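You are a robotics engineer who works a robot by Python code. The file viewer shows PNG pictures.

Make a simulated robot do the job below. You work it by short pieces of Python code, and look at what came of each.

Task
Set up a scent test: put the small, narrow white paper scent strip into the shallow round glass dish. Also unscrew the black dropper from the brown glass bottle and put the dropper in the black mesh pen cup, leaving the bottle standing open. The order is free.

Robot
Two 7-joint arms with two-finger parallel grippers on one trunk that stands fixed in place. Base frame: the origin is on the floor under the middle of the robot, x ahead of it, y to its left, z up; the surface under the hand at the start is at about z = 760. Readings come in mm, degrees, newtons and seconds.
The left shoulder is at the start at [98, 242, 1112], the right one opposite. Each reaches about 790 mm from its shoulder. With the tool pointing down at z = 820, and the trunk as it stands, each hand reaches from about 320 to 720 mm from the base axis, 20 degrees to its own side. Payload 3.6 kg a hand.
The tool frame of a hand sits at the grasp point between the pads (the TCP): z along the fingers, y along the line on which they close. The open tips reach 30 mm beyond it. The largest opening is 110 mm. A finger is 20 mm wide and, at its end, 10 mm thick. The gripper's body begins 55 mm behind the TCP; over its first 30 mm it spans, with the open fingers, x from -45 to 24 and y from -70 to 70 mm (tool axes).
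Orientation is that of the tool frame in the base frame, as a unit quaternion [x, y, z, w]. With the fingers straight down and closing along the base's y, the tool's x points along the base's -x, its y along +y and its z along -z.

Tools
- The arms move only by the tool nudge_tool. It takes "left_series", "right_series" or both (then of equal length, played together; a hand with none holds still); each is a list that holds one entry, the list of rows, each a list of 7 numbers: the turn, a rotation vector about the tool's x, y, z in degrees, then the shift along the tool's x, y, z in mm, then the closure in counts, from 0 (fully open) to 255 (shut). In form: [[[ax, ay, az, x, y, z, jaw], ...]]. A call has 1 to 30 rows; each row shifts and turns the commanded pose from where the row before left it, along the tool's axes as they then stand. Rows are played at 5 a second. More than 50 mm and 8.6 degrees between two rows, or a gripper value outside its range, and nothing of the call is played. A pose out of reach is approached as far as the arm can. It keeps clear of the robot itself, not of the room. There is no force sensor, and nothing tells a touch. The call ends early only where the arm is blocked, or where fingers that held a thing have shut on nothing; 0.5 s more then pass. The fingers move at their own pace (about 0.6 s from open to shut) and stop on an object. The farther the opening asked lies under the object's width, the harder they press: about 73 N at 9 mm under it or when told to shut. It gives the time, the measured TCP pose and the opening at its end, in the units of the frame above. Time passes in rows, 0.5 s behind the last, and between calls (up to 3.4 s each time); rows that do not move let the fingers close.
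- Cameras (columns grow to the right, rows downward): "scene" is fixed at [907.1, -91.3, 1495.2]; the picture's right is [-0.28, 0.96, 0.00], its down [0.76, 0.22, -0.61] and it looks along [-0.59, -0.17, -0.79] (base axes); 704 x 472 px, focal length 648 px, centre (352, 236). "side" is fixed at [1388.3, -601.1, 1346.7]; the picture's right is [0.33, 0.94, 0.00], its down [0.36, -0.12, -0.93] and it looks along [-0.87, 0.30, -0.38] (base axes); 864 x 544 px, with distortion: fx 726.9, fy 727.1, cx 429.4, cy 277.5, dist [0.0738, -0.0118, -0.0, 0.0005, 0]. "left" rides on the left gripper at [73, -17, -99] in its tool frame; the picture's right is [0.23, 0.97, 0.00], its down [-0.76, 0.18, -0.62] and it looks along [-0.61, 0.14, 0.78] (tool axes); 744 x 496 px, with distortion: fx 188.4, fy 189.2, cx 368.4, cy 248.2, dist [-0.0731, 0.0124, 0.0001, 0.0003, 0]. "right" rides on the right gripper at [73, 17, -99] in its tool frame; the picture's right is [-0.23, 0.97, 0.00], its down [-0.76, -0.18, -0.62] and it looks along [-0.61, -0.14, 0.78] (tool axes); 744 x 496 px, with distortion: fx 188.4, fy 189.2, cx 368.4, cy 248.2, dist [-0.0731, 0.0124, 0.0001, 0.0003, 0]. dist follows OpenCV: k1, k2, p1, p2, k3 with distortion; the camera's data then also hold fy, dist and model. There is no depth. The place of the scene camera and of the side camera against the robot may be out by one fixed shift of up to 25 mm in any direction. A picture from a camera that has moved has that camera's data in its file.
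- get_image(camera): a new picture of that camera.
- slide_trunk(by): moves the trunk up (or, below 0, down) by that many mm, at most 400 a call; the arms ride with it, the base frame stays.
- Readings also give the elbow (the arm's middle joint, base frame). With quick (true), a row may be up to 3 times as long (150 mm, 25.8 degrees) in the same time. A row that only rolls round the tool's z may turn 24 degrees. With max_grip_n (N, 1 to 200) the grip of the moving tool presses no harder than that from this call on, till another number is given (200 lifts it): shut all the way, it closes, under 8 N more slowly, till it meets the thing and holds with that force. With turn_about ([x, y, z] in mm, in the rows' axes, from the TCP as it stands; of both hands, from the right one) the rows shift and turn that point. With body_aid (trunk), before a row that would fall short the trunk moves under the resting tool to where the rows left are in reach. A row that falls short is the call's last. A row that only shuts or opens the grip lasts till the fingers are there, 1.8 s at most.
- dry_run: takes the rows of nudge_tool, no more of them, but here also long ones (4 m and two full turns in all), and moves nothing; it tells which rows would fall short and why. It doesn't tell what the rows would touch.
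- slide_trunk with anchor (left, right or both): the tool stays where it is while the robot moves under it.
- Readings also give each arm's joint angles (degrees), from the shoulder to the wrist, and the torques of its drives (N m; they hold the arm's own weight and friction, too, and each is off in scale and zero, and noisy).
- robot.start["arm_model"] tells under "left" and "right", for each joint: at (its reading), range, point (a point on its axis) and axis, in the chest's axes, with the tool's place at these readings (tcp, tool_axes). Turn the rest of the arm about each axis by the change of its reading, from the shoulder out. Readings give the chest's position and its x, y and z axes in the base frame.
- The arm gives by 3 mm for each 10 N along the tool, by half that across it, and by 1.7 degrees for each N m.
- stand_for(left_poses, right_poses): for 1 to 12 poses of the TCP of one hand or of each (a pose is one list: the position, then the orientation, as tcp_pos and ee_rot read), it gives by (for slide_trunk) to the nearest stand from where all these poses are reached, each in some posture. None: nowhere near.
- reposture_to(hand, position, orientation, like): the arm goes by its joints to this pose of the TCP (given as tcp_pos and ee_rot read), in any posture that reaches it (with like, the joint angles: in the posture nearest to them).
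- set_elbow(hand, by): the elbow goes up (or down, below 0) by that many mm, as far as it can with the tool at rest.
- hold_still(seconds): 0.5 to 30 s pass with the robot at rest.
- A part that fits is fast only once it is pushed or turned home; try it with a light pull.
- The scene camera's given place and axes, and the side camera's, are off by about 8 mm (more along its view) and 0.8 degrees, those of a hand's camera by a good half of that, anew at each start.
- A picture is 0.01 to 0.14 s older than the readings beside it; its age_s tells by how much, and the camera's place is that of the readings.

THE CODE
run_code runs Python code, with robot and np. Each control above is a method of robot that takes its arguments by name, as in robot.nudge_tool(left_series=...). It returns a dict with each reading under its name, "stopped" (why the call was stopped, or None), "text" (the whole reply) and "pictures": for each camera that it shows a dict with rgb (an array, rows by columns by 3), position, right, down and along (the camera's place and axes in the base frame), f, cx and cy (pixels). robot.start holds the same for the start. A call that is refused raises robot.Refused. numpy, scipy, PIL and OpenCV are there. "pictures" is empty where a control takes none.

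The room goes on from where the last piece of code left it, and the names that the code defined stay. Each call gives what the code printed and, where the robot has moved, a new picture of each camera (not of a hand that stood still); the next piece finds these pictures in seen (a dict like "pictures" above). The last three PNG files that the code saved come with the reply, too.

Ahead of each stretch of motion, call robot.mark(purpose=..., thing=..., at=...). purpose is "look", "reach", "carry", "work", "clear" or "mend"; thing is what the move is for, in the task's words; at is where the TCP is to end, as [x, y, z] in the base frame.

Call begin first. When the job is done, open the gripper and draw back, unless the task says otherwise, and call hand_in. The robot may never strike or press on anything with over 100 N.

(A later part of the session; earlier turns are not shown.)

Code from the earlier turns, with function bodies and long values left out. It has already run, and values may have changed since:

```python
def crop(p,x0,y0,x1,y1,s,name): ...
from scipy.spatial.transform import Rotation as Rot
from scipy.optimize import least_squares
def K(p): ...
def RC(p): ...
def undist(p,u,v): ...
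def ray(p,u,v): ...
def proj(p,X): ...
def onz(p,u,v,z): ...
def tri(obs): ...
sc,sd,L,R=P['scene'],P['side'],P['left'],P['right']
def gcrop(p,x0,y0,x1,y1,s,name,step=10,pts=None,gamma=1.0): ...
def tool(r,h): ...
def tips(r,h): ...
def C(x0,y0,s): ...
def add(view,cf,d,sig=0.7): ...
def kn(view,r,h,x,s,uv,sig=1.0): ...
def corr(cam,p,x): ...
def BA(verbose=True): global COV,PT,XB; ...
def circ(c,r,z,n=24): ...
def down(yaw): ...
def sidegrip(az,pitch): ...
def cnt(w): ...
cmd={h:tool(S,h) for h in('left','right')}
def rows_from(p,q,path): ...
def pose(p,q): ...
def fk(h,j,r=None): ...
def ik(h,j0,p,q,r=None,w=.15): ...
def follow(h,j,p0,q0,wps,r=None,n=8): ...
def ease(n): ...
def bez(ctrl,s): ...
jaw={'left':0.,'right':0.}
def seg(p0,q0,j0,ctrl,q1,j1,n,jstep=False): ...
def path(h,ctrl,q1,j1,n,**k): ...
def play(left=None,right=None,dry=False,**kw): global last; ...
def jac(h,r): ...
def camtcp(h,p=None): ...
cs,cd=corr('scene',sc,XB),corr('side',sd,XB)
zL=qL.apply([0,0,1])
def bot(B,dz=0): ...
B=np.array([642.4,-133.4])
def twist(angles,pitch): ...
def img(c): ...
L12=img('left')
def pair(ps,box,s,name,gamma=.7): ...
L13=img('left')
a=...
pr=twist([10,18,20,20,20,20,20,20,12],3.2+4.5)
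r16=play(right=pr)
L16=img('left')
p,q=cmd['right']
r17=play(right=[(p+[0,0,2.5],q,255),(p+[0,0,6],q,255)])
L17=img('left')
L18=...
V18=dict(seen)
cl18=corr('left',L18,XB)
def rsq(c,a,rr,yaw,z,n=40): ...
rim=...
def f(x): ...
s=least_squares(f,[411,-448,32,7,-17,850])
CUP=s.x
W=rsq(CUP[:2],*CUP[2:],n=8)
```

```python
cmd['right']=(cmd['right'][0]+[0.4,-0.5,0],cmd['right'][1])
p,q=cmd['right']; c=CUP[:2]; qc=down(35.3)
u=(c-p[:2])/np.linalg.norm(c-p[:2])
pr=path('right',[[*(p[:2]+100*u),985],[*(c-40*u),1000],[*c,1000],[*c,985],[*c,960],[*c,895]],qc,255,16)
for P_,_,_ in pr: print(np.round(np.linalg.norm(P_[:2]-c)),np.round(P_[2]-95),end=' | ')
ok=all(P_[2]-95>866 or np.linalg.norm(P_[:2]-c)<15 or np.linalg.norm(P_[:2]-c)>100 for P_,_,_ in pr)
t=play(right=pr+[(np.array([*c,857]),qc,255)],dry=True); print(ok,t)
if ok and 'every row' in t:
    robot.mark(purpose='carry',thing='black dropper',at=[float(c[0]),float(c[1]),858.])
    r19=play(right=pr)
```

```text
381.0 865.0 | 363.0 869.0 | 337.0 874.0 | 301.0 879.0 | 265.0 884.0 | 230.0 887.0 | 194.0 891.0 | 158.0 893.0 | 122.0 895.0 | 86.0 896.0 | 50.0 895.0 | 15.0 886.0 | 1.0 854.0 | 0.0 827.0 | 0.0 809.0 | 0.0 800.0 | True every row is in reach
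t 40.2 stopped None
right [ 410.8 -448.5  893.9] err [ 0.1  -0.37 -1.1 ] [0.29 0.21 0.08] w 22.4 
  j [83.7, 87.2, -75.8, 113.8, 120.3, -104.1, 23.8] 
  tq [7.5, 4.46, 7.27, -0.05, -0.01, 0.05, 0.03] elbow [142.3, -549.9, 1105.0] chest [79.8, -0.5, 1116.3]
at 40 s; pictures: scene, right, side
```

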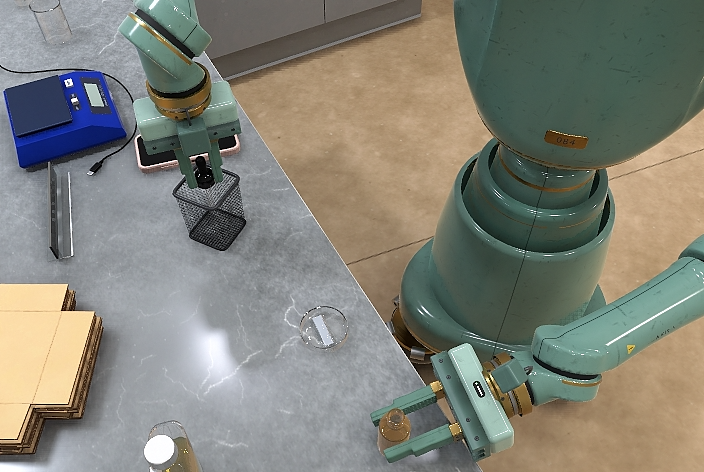

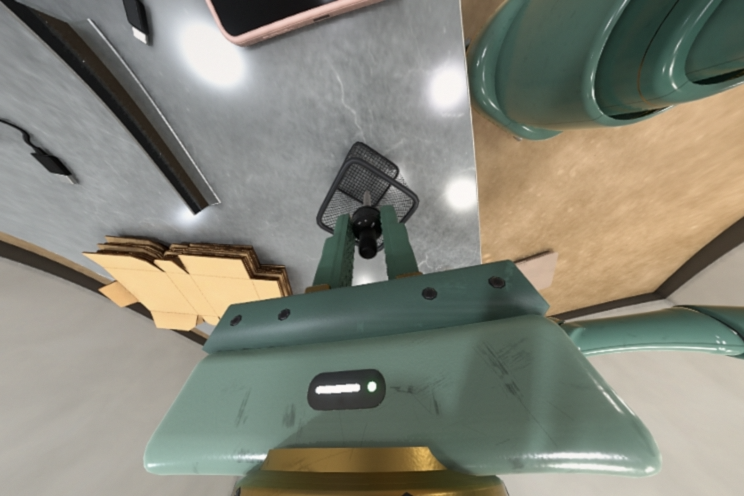

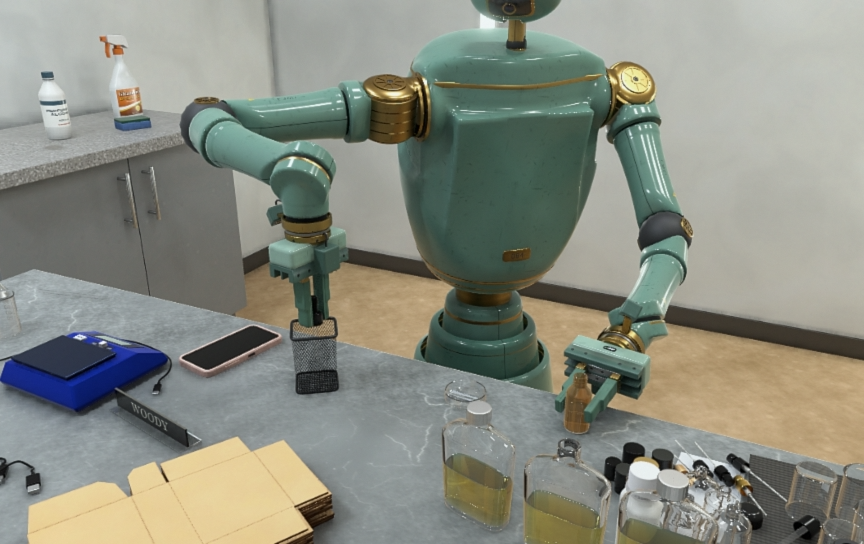

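```python
V19=dict(seen); tr,qr=camtcp('right'); print(tr)
F=np.array([np.r_[(tr+qr.apply([x,y,0]))[:2],851] for x in(-10,10) for y in(-30,30)]+[tr+qr.apply([0,0,95])])
gcrop(V19['right'],305,130,430,275,7,'a.png',pts=proj(corr('right',V19['right'],XB),np.vstack([W,F])),gamma=.7)
gcrop(V19['side'],275,280,355,400,8,'b.png',pts=proj(cd,F),gamma=.7)
```

```text
[ 411.06 -447.41  893.12]
at 40 s; pictures: a.png, b.png
```

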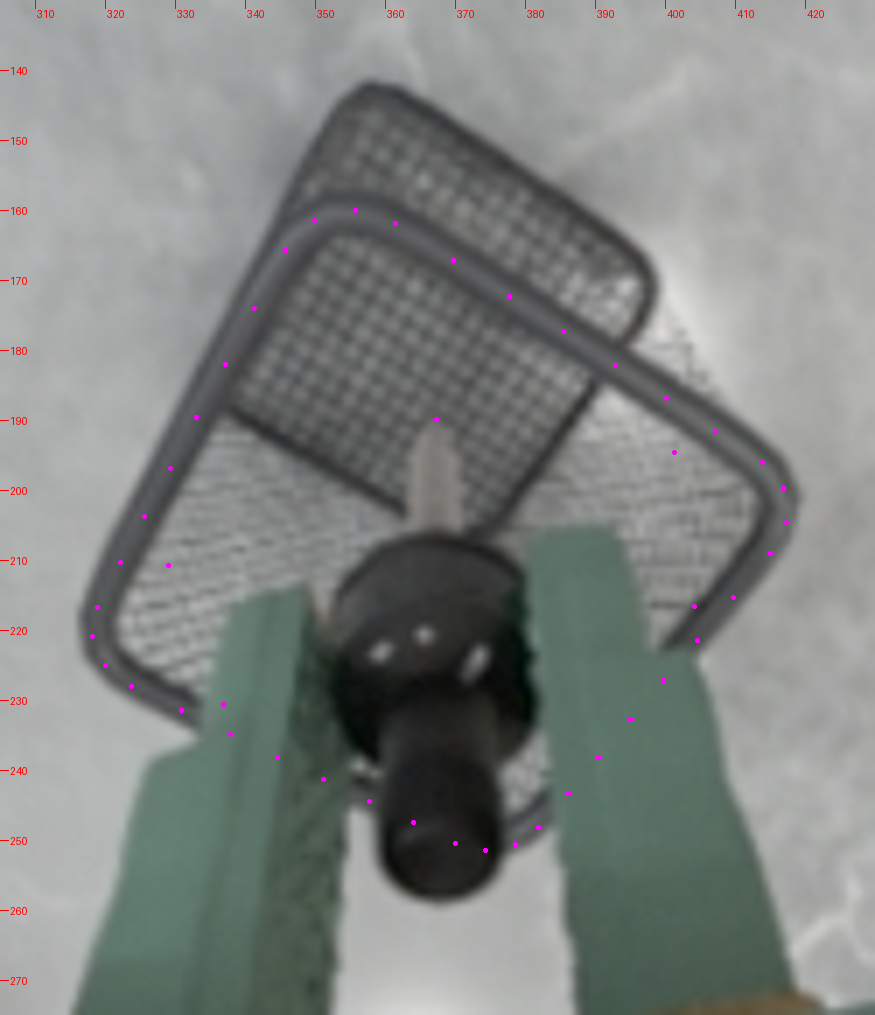

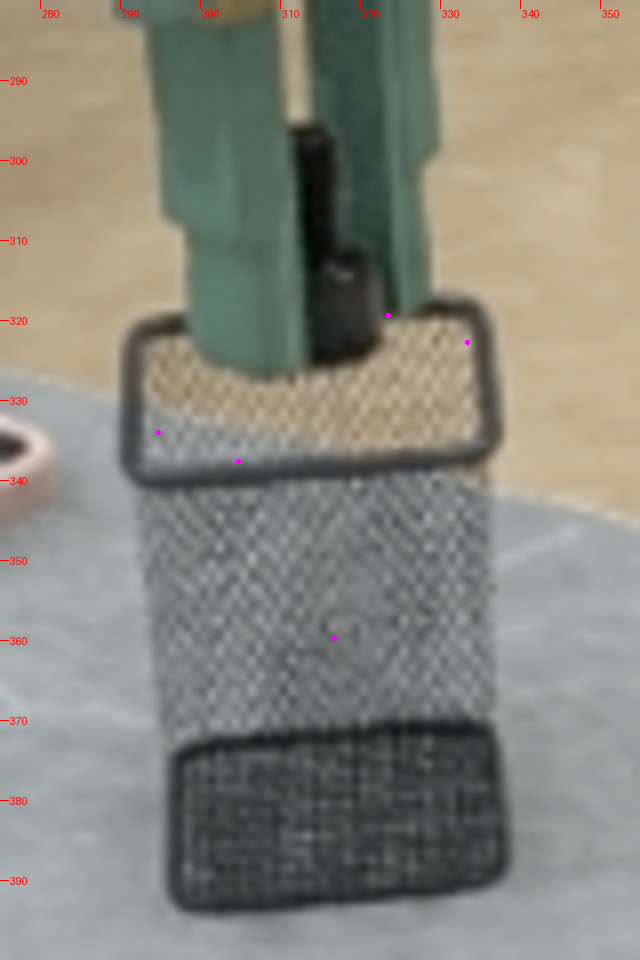

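```python
p,q=cmd['right']; pt=p+q.apply([0.8,0,0]); pt[2]=859
r20=play(right=[(np.r_[pt[:2],z],q,255) for z in(889,879,869,863,860.3,859)])
robot.mark(purpose='clear',thing='black dropper',at=[float(v) for v in pt])
r21=play(right=[(*cmd['right'],cnt(29))])
```

```text
t 41.7 stopped None
right [ 409.8 -449.1  857.7] err [-0.25 -0.51 -1.3 ] [0.44 0.14 0.23] w 22.4 
  j [79.5, 86.5, -78.0, 112.9, 113.9, -96.4, 20.5] 
  tq [7.38, 4.48, 6.72, 0.01, -0.03, 0.04, 0.05] elbow [146.9, -552.7, 1097.7] chest [79.8, -0.5, 1116.3]
t 42.3 stopped None
right [ 410.2 -449.3  858.2] err [ 0.15 -0.71 -0.8 ] [0.44 0.14 0.23] w 28.4 
  j [79.6, 86.4, -78.0, 112.8, 114.0, -96.5, 20.5] 
  tq [8.08, 5.0, 6.95, -0.19, 0.0, -0.01, 0.08] elbow [145.7, -547.6, 1099.6] chest [79.8, -0.5, 1116.3]
at 42 s; pictures: scene, right, side
```

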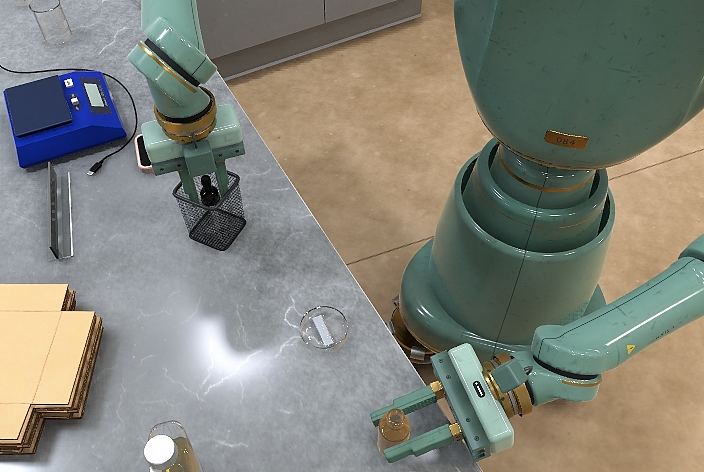

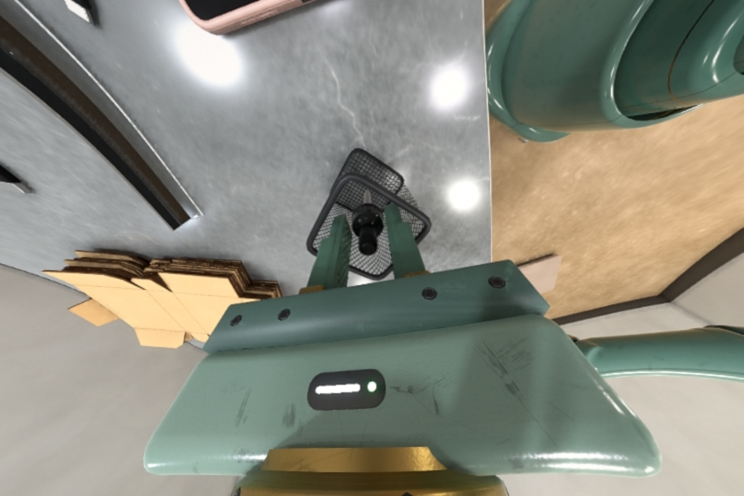

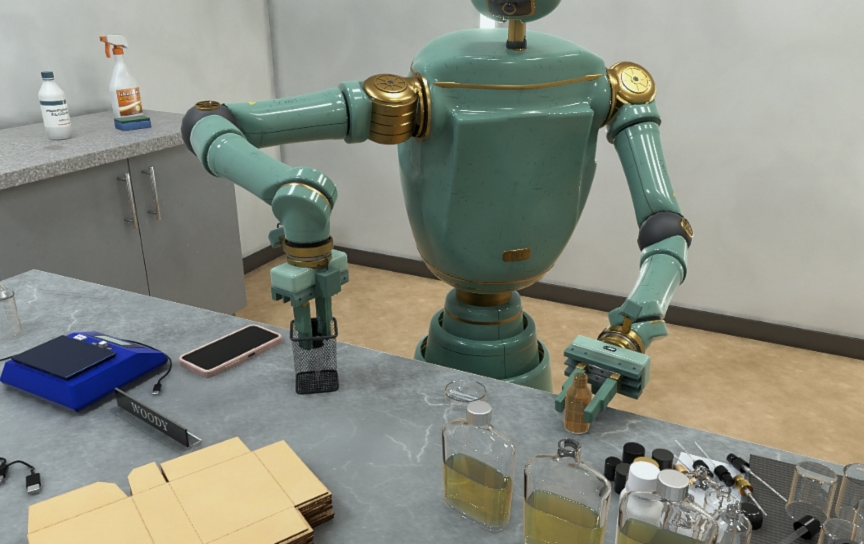

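```python
p,q=cmd['right']; j=jaw['right']
pr=[(p+[0,0,z],q,jj) for z,jj in[(4,j),(12,j),(24,j),(40,j),(60,j),(82,j),(104,140),(122,70),(134,0),(140,0)]]
pl0,ql=cmd['left']
pl=[(pl0,ql,cnt(42)),(pl0,ql,cnt(62)),(pl0-3*zL,ql,cnt(66))]
pl+=seg(*pl[-1],[pl0-80*zL,pl0-130*zL+[0,0,25]],ql,0,7)
t=play(left=pl,right=pr,dry=True); print(t)
if 'every row' in t:
    robot.mark(purpose='clear',thing='black dropper and brown glass bottle',at=[float(v) for v in pr[-1][0]])
    r22=play(left=pl,right=pr)
```

```text
every row is in reach
t 44.7 stopped None
left [562.9 -19.6 852.8] err [0.17 0.02 1.28] [-0.42  0.29  0.03] w 109.6 
  j [33.0, 13.8, -35.7, 99.1, 63.8, -38.4, 160.9] 
  tq [10.36, -0.75, 3.41, 7.77, 0.34, 0.93, 0.07] elbow [230.0, 298.6, 830.9] chest [80.2, -0.5, 1116.2]
right [ 411.  -450.3  998.1] err [ 0.95 -1.71 -0.9 ] [ 0.43 -0.22  0.23] w 109.6 
  j [93.5, 86.1, -66.0, 112.5, 142.8, -130.4, 38.7] 
  tq [7.49, 1.86, 6.67, -0.71, 0.0, -0.07, 0.11] elbow [146.4, -551.5, 1116.4] chest [80.2, -0.5, 1116.2]
at 45 s; pictures: scene, right, left, side
```

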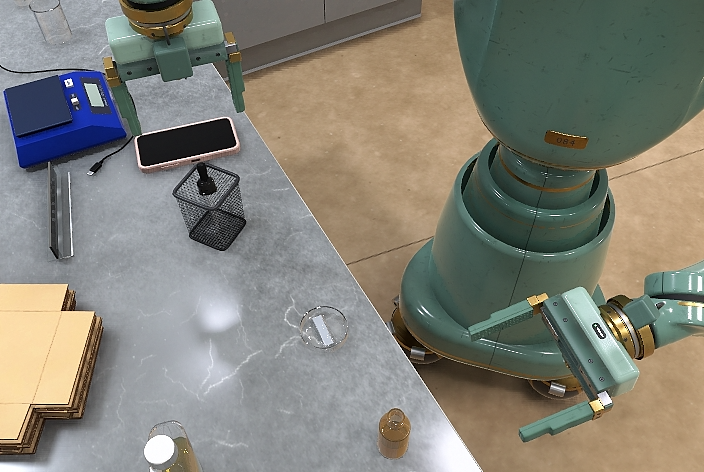

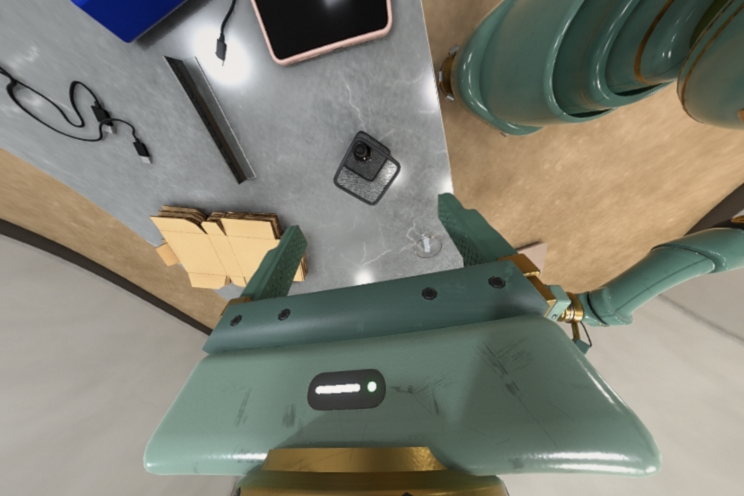

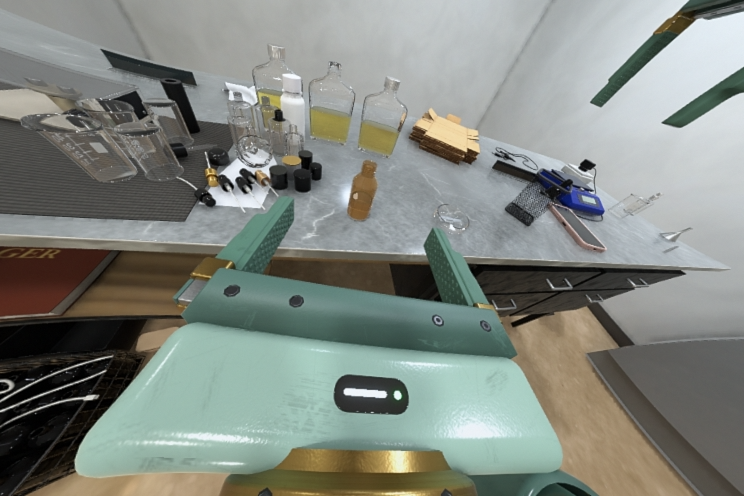

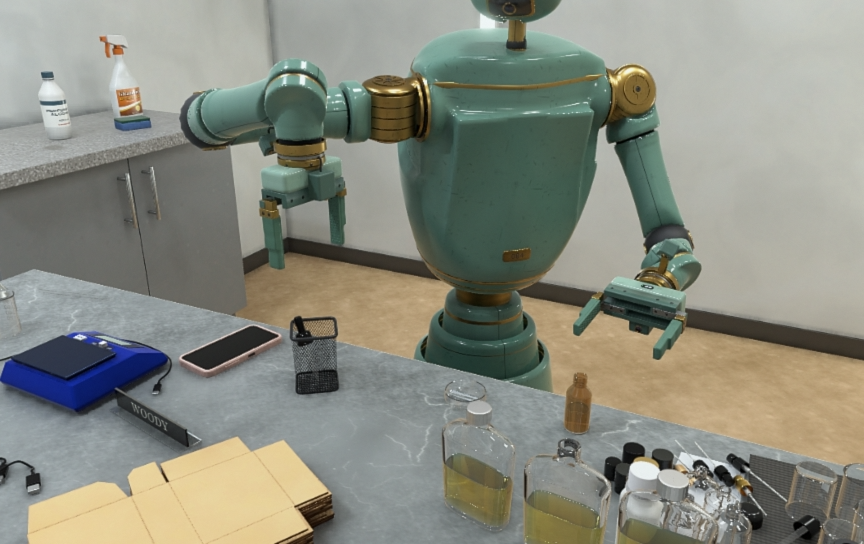

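```python
a,b=img('scene'),img('side')
pair([sc,a],(270,250,430,472),5,'a.png',gamma=1)
pair([sd,b],(275,300,515,420),4,'b.png',gamma=.8)
pair([sd,b],(540,340,864,544),3,'c.png',gamma=1)
```

```text
at 45 s; pictures: a.png, b.png, c.png
```

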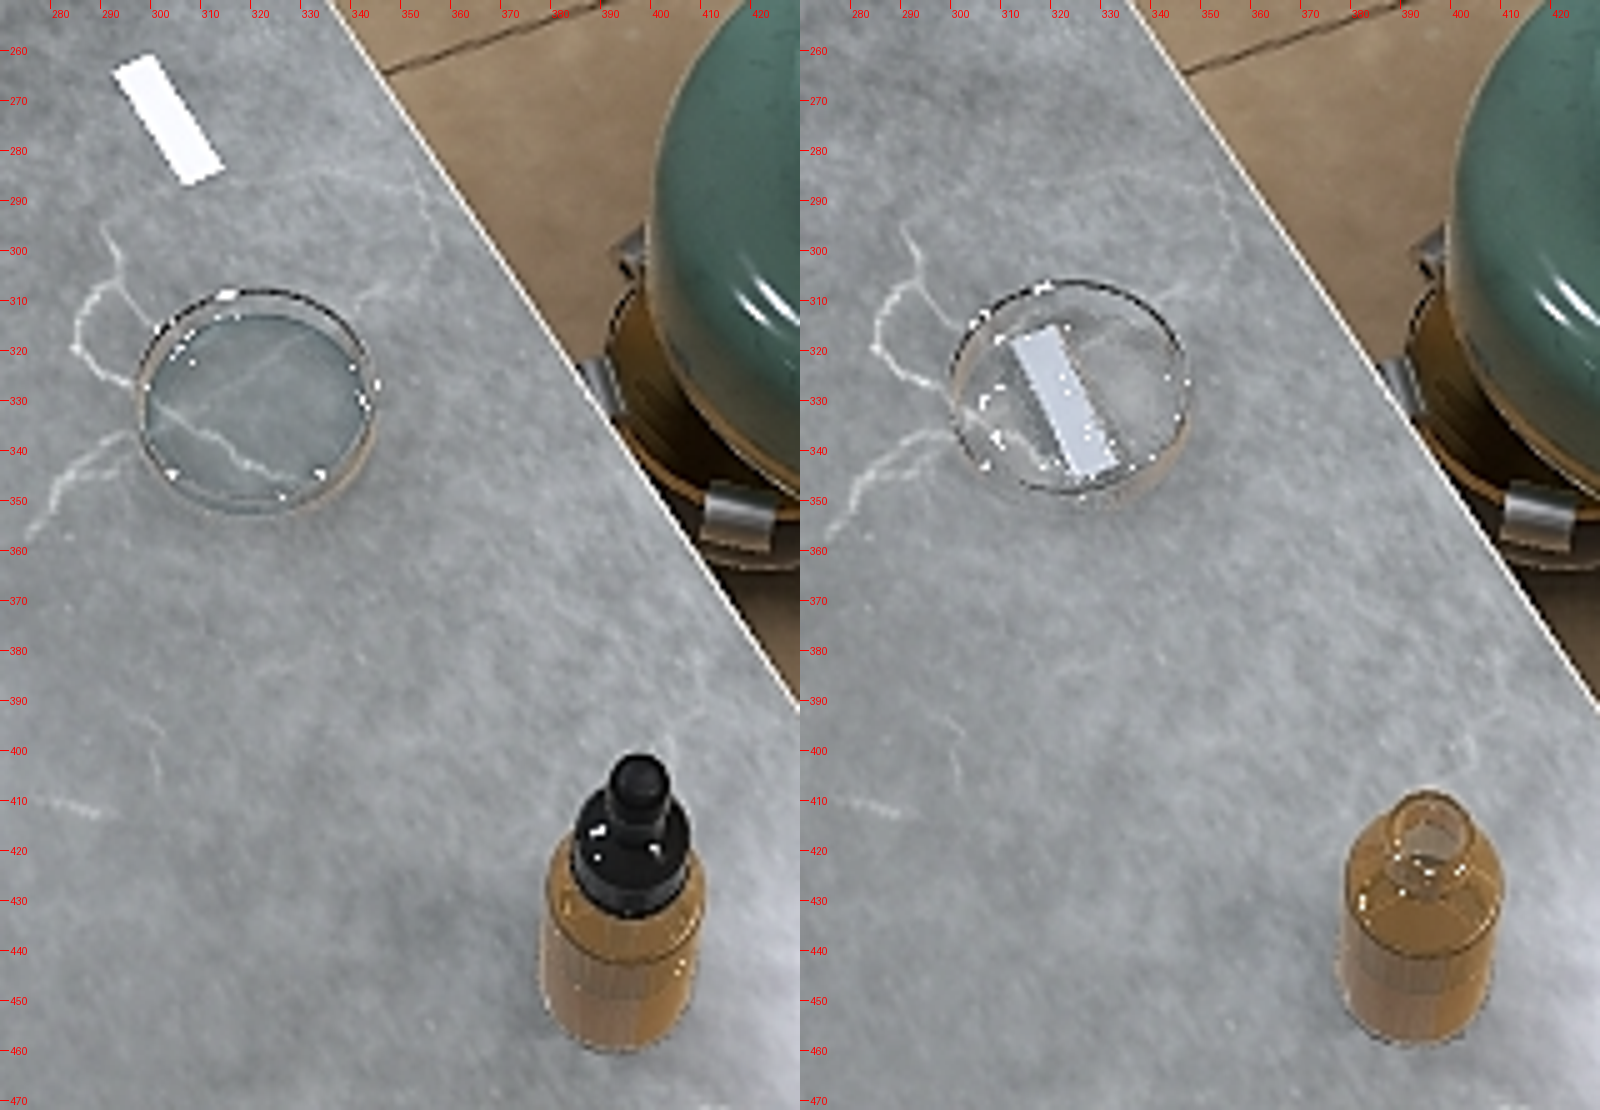

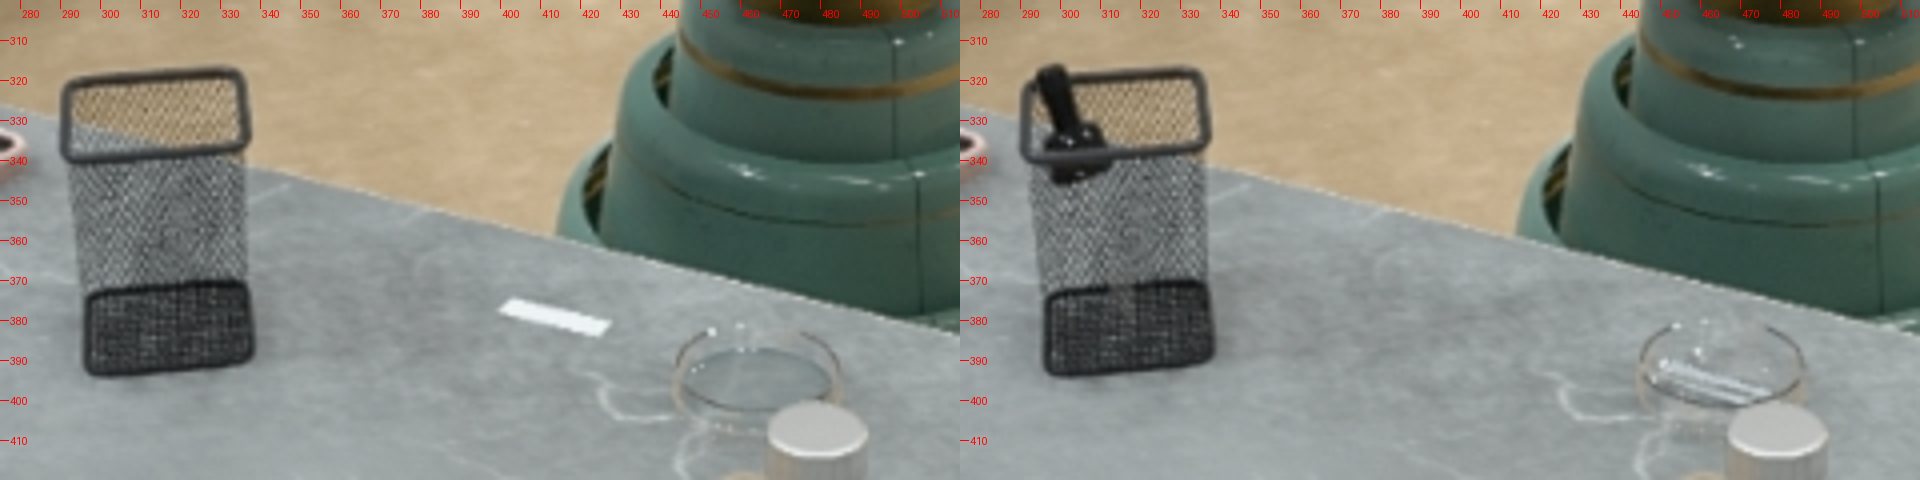

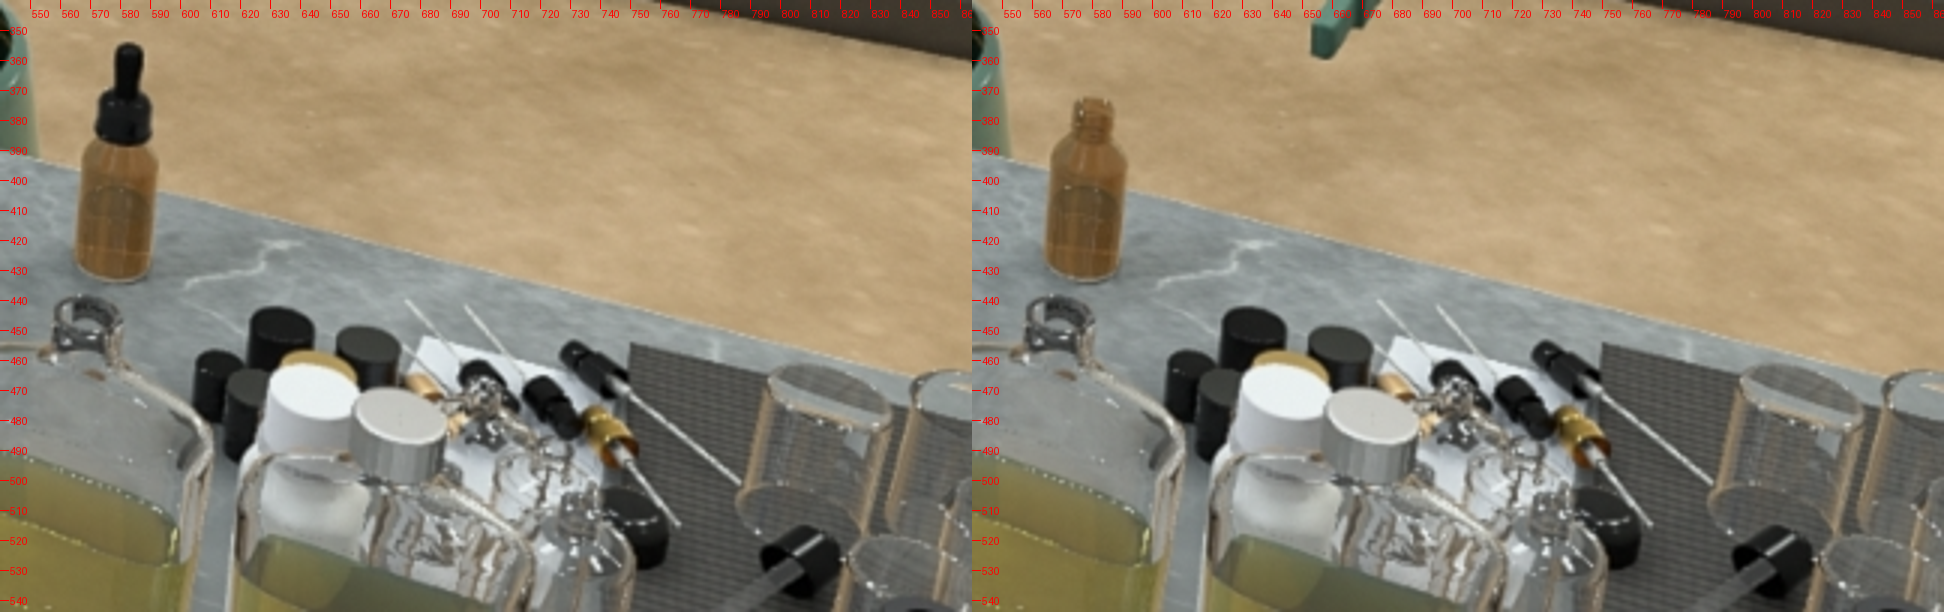

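Request:
hand_in()

```text
Handed in.
```

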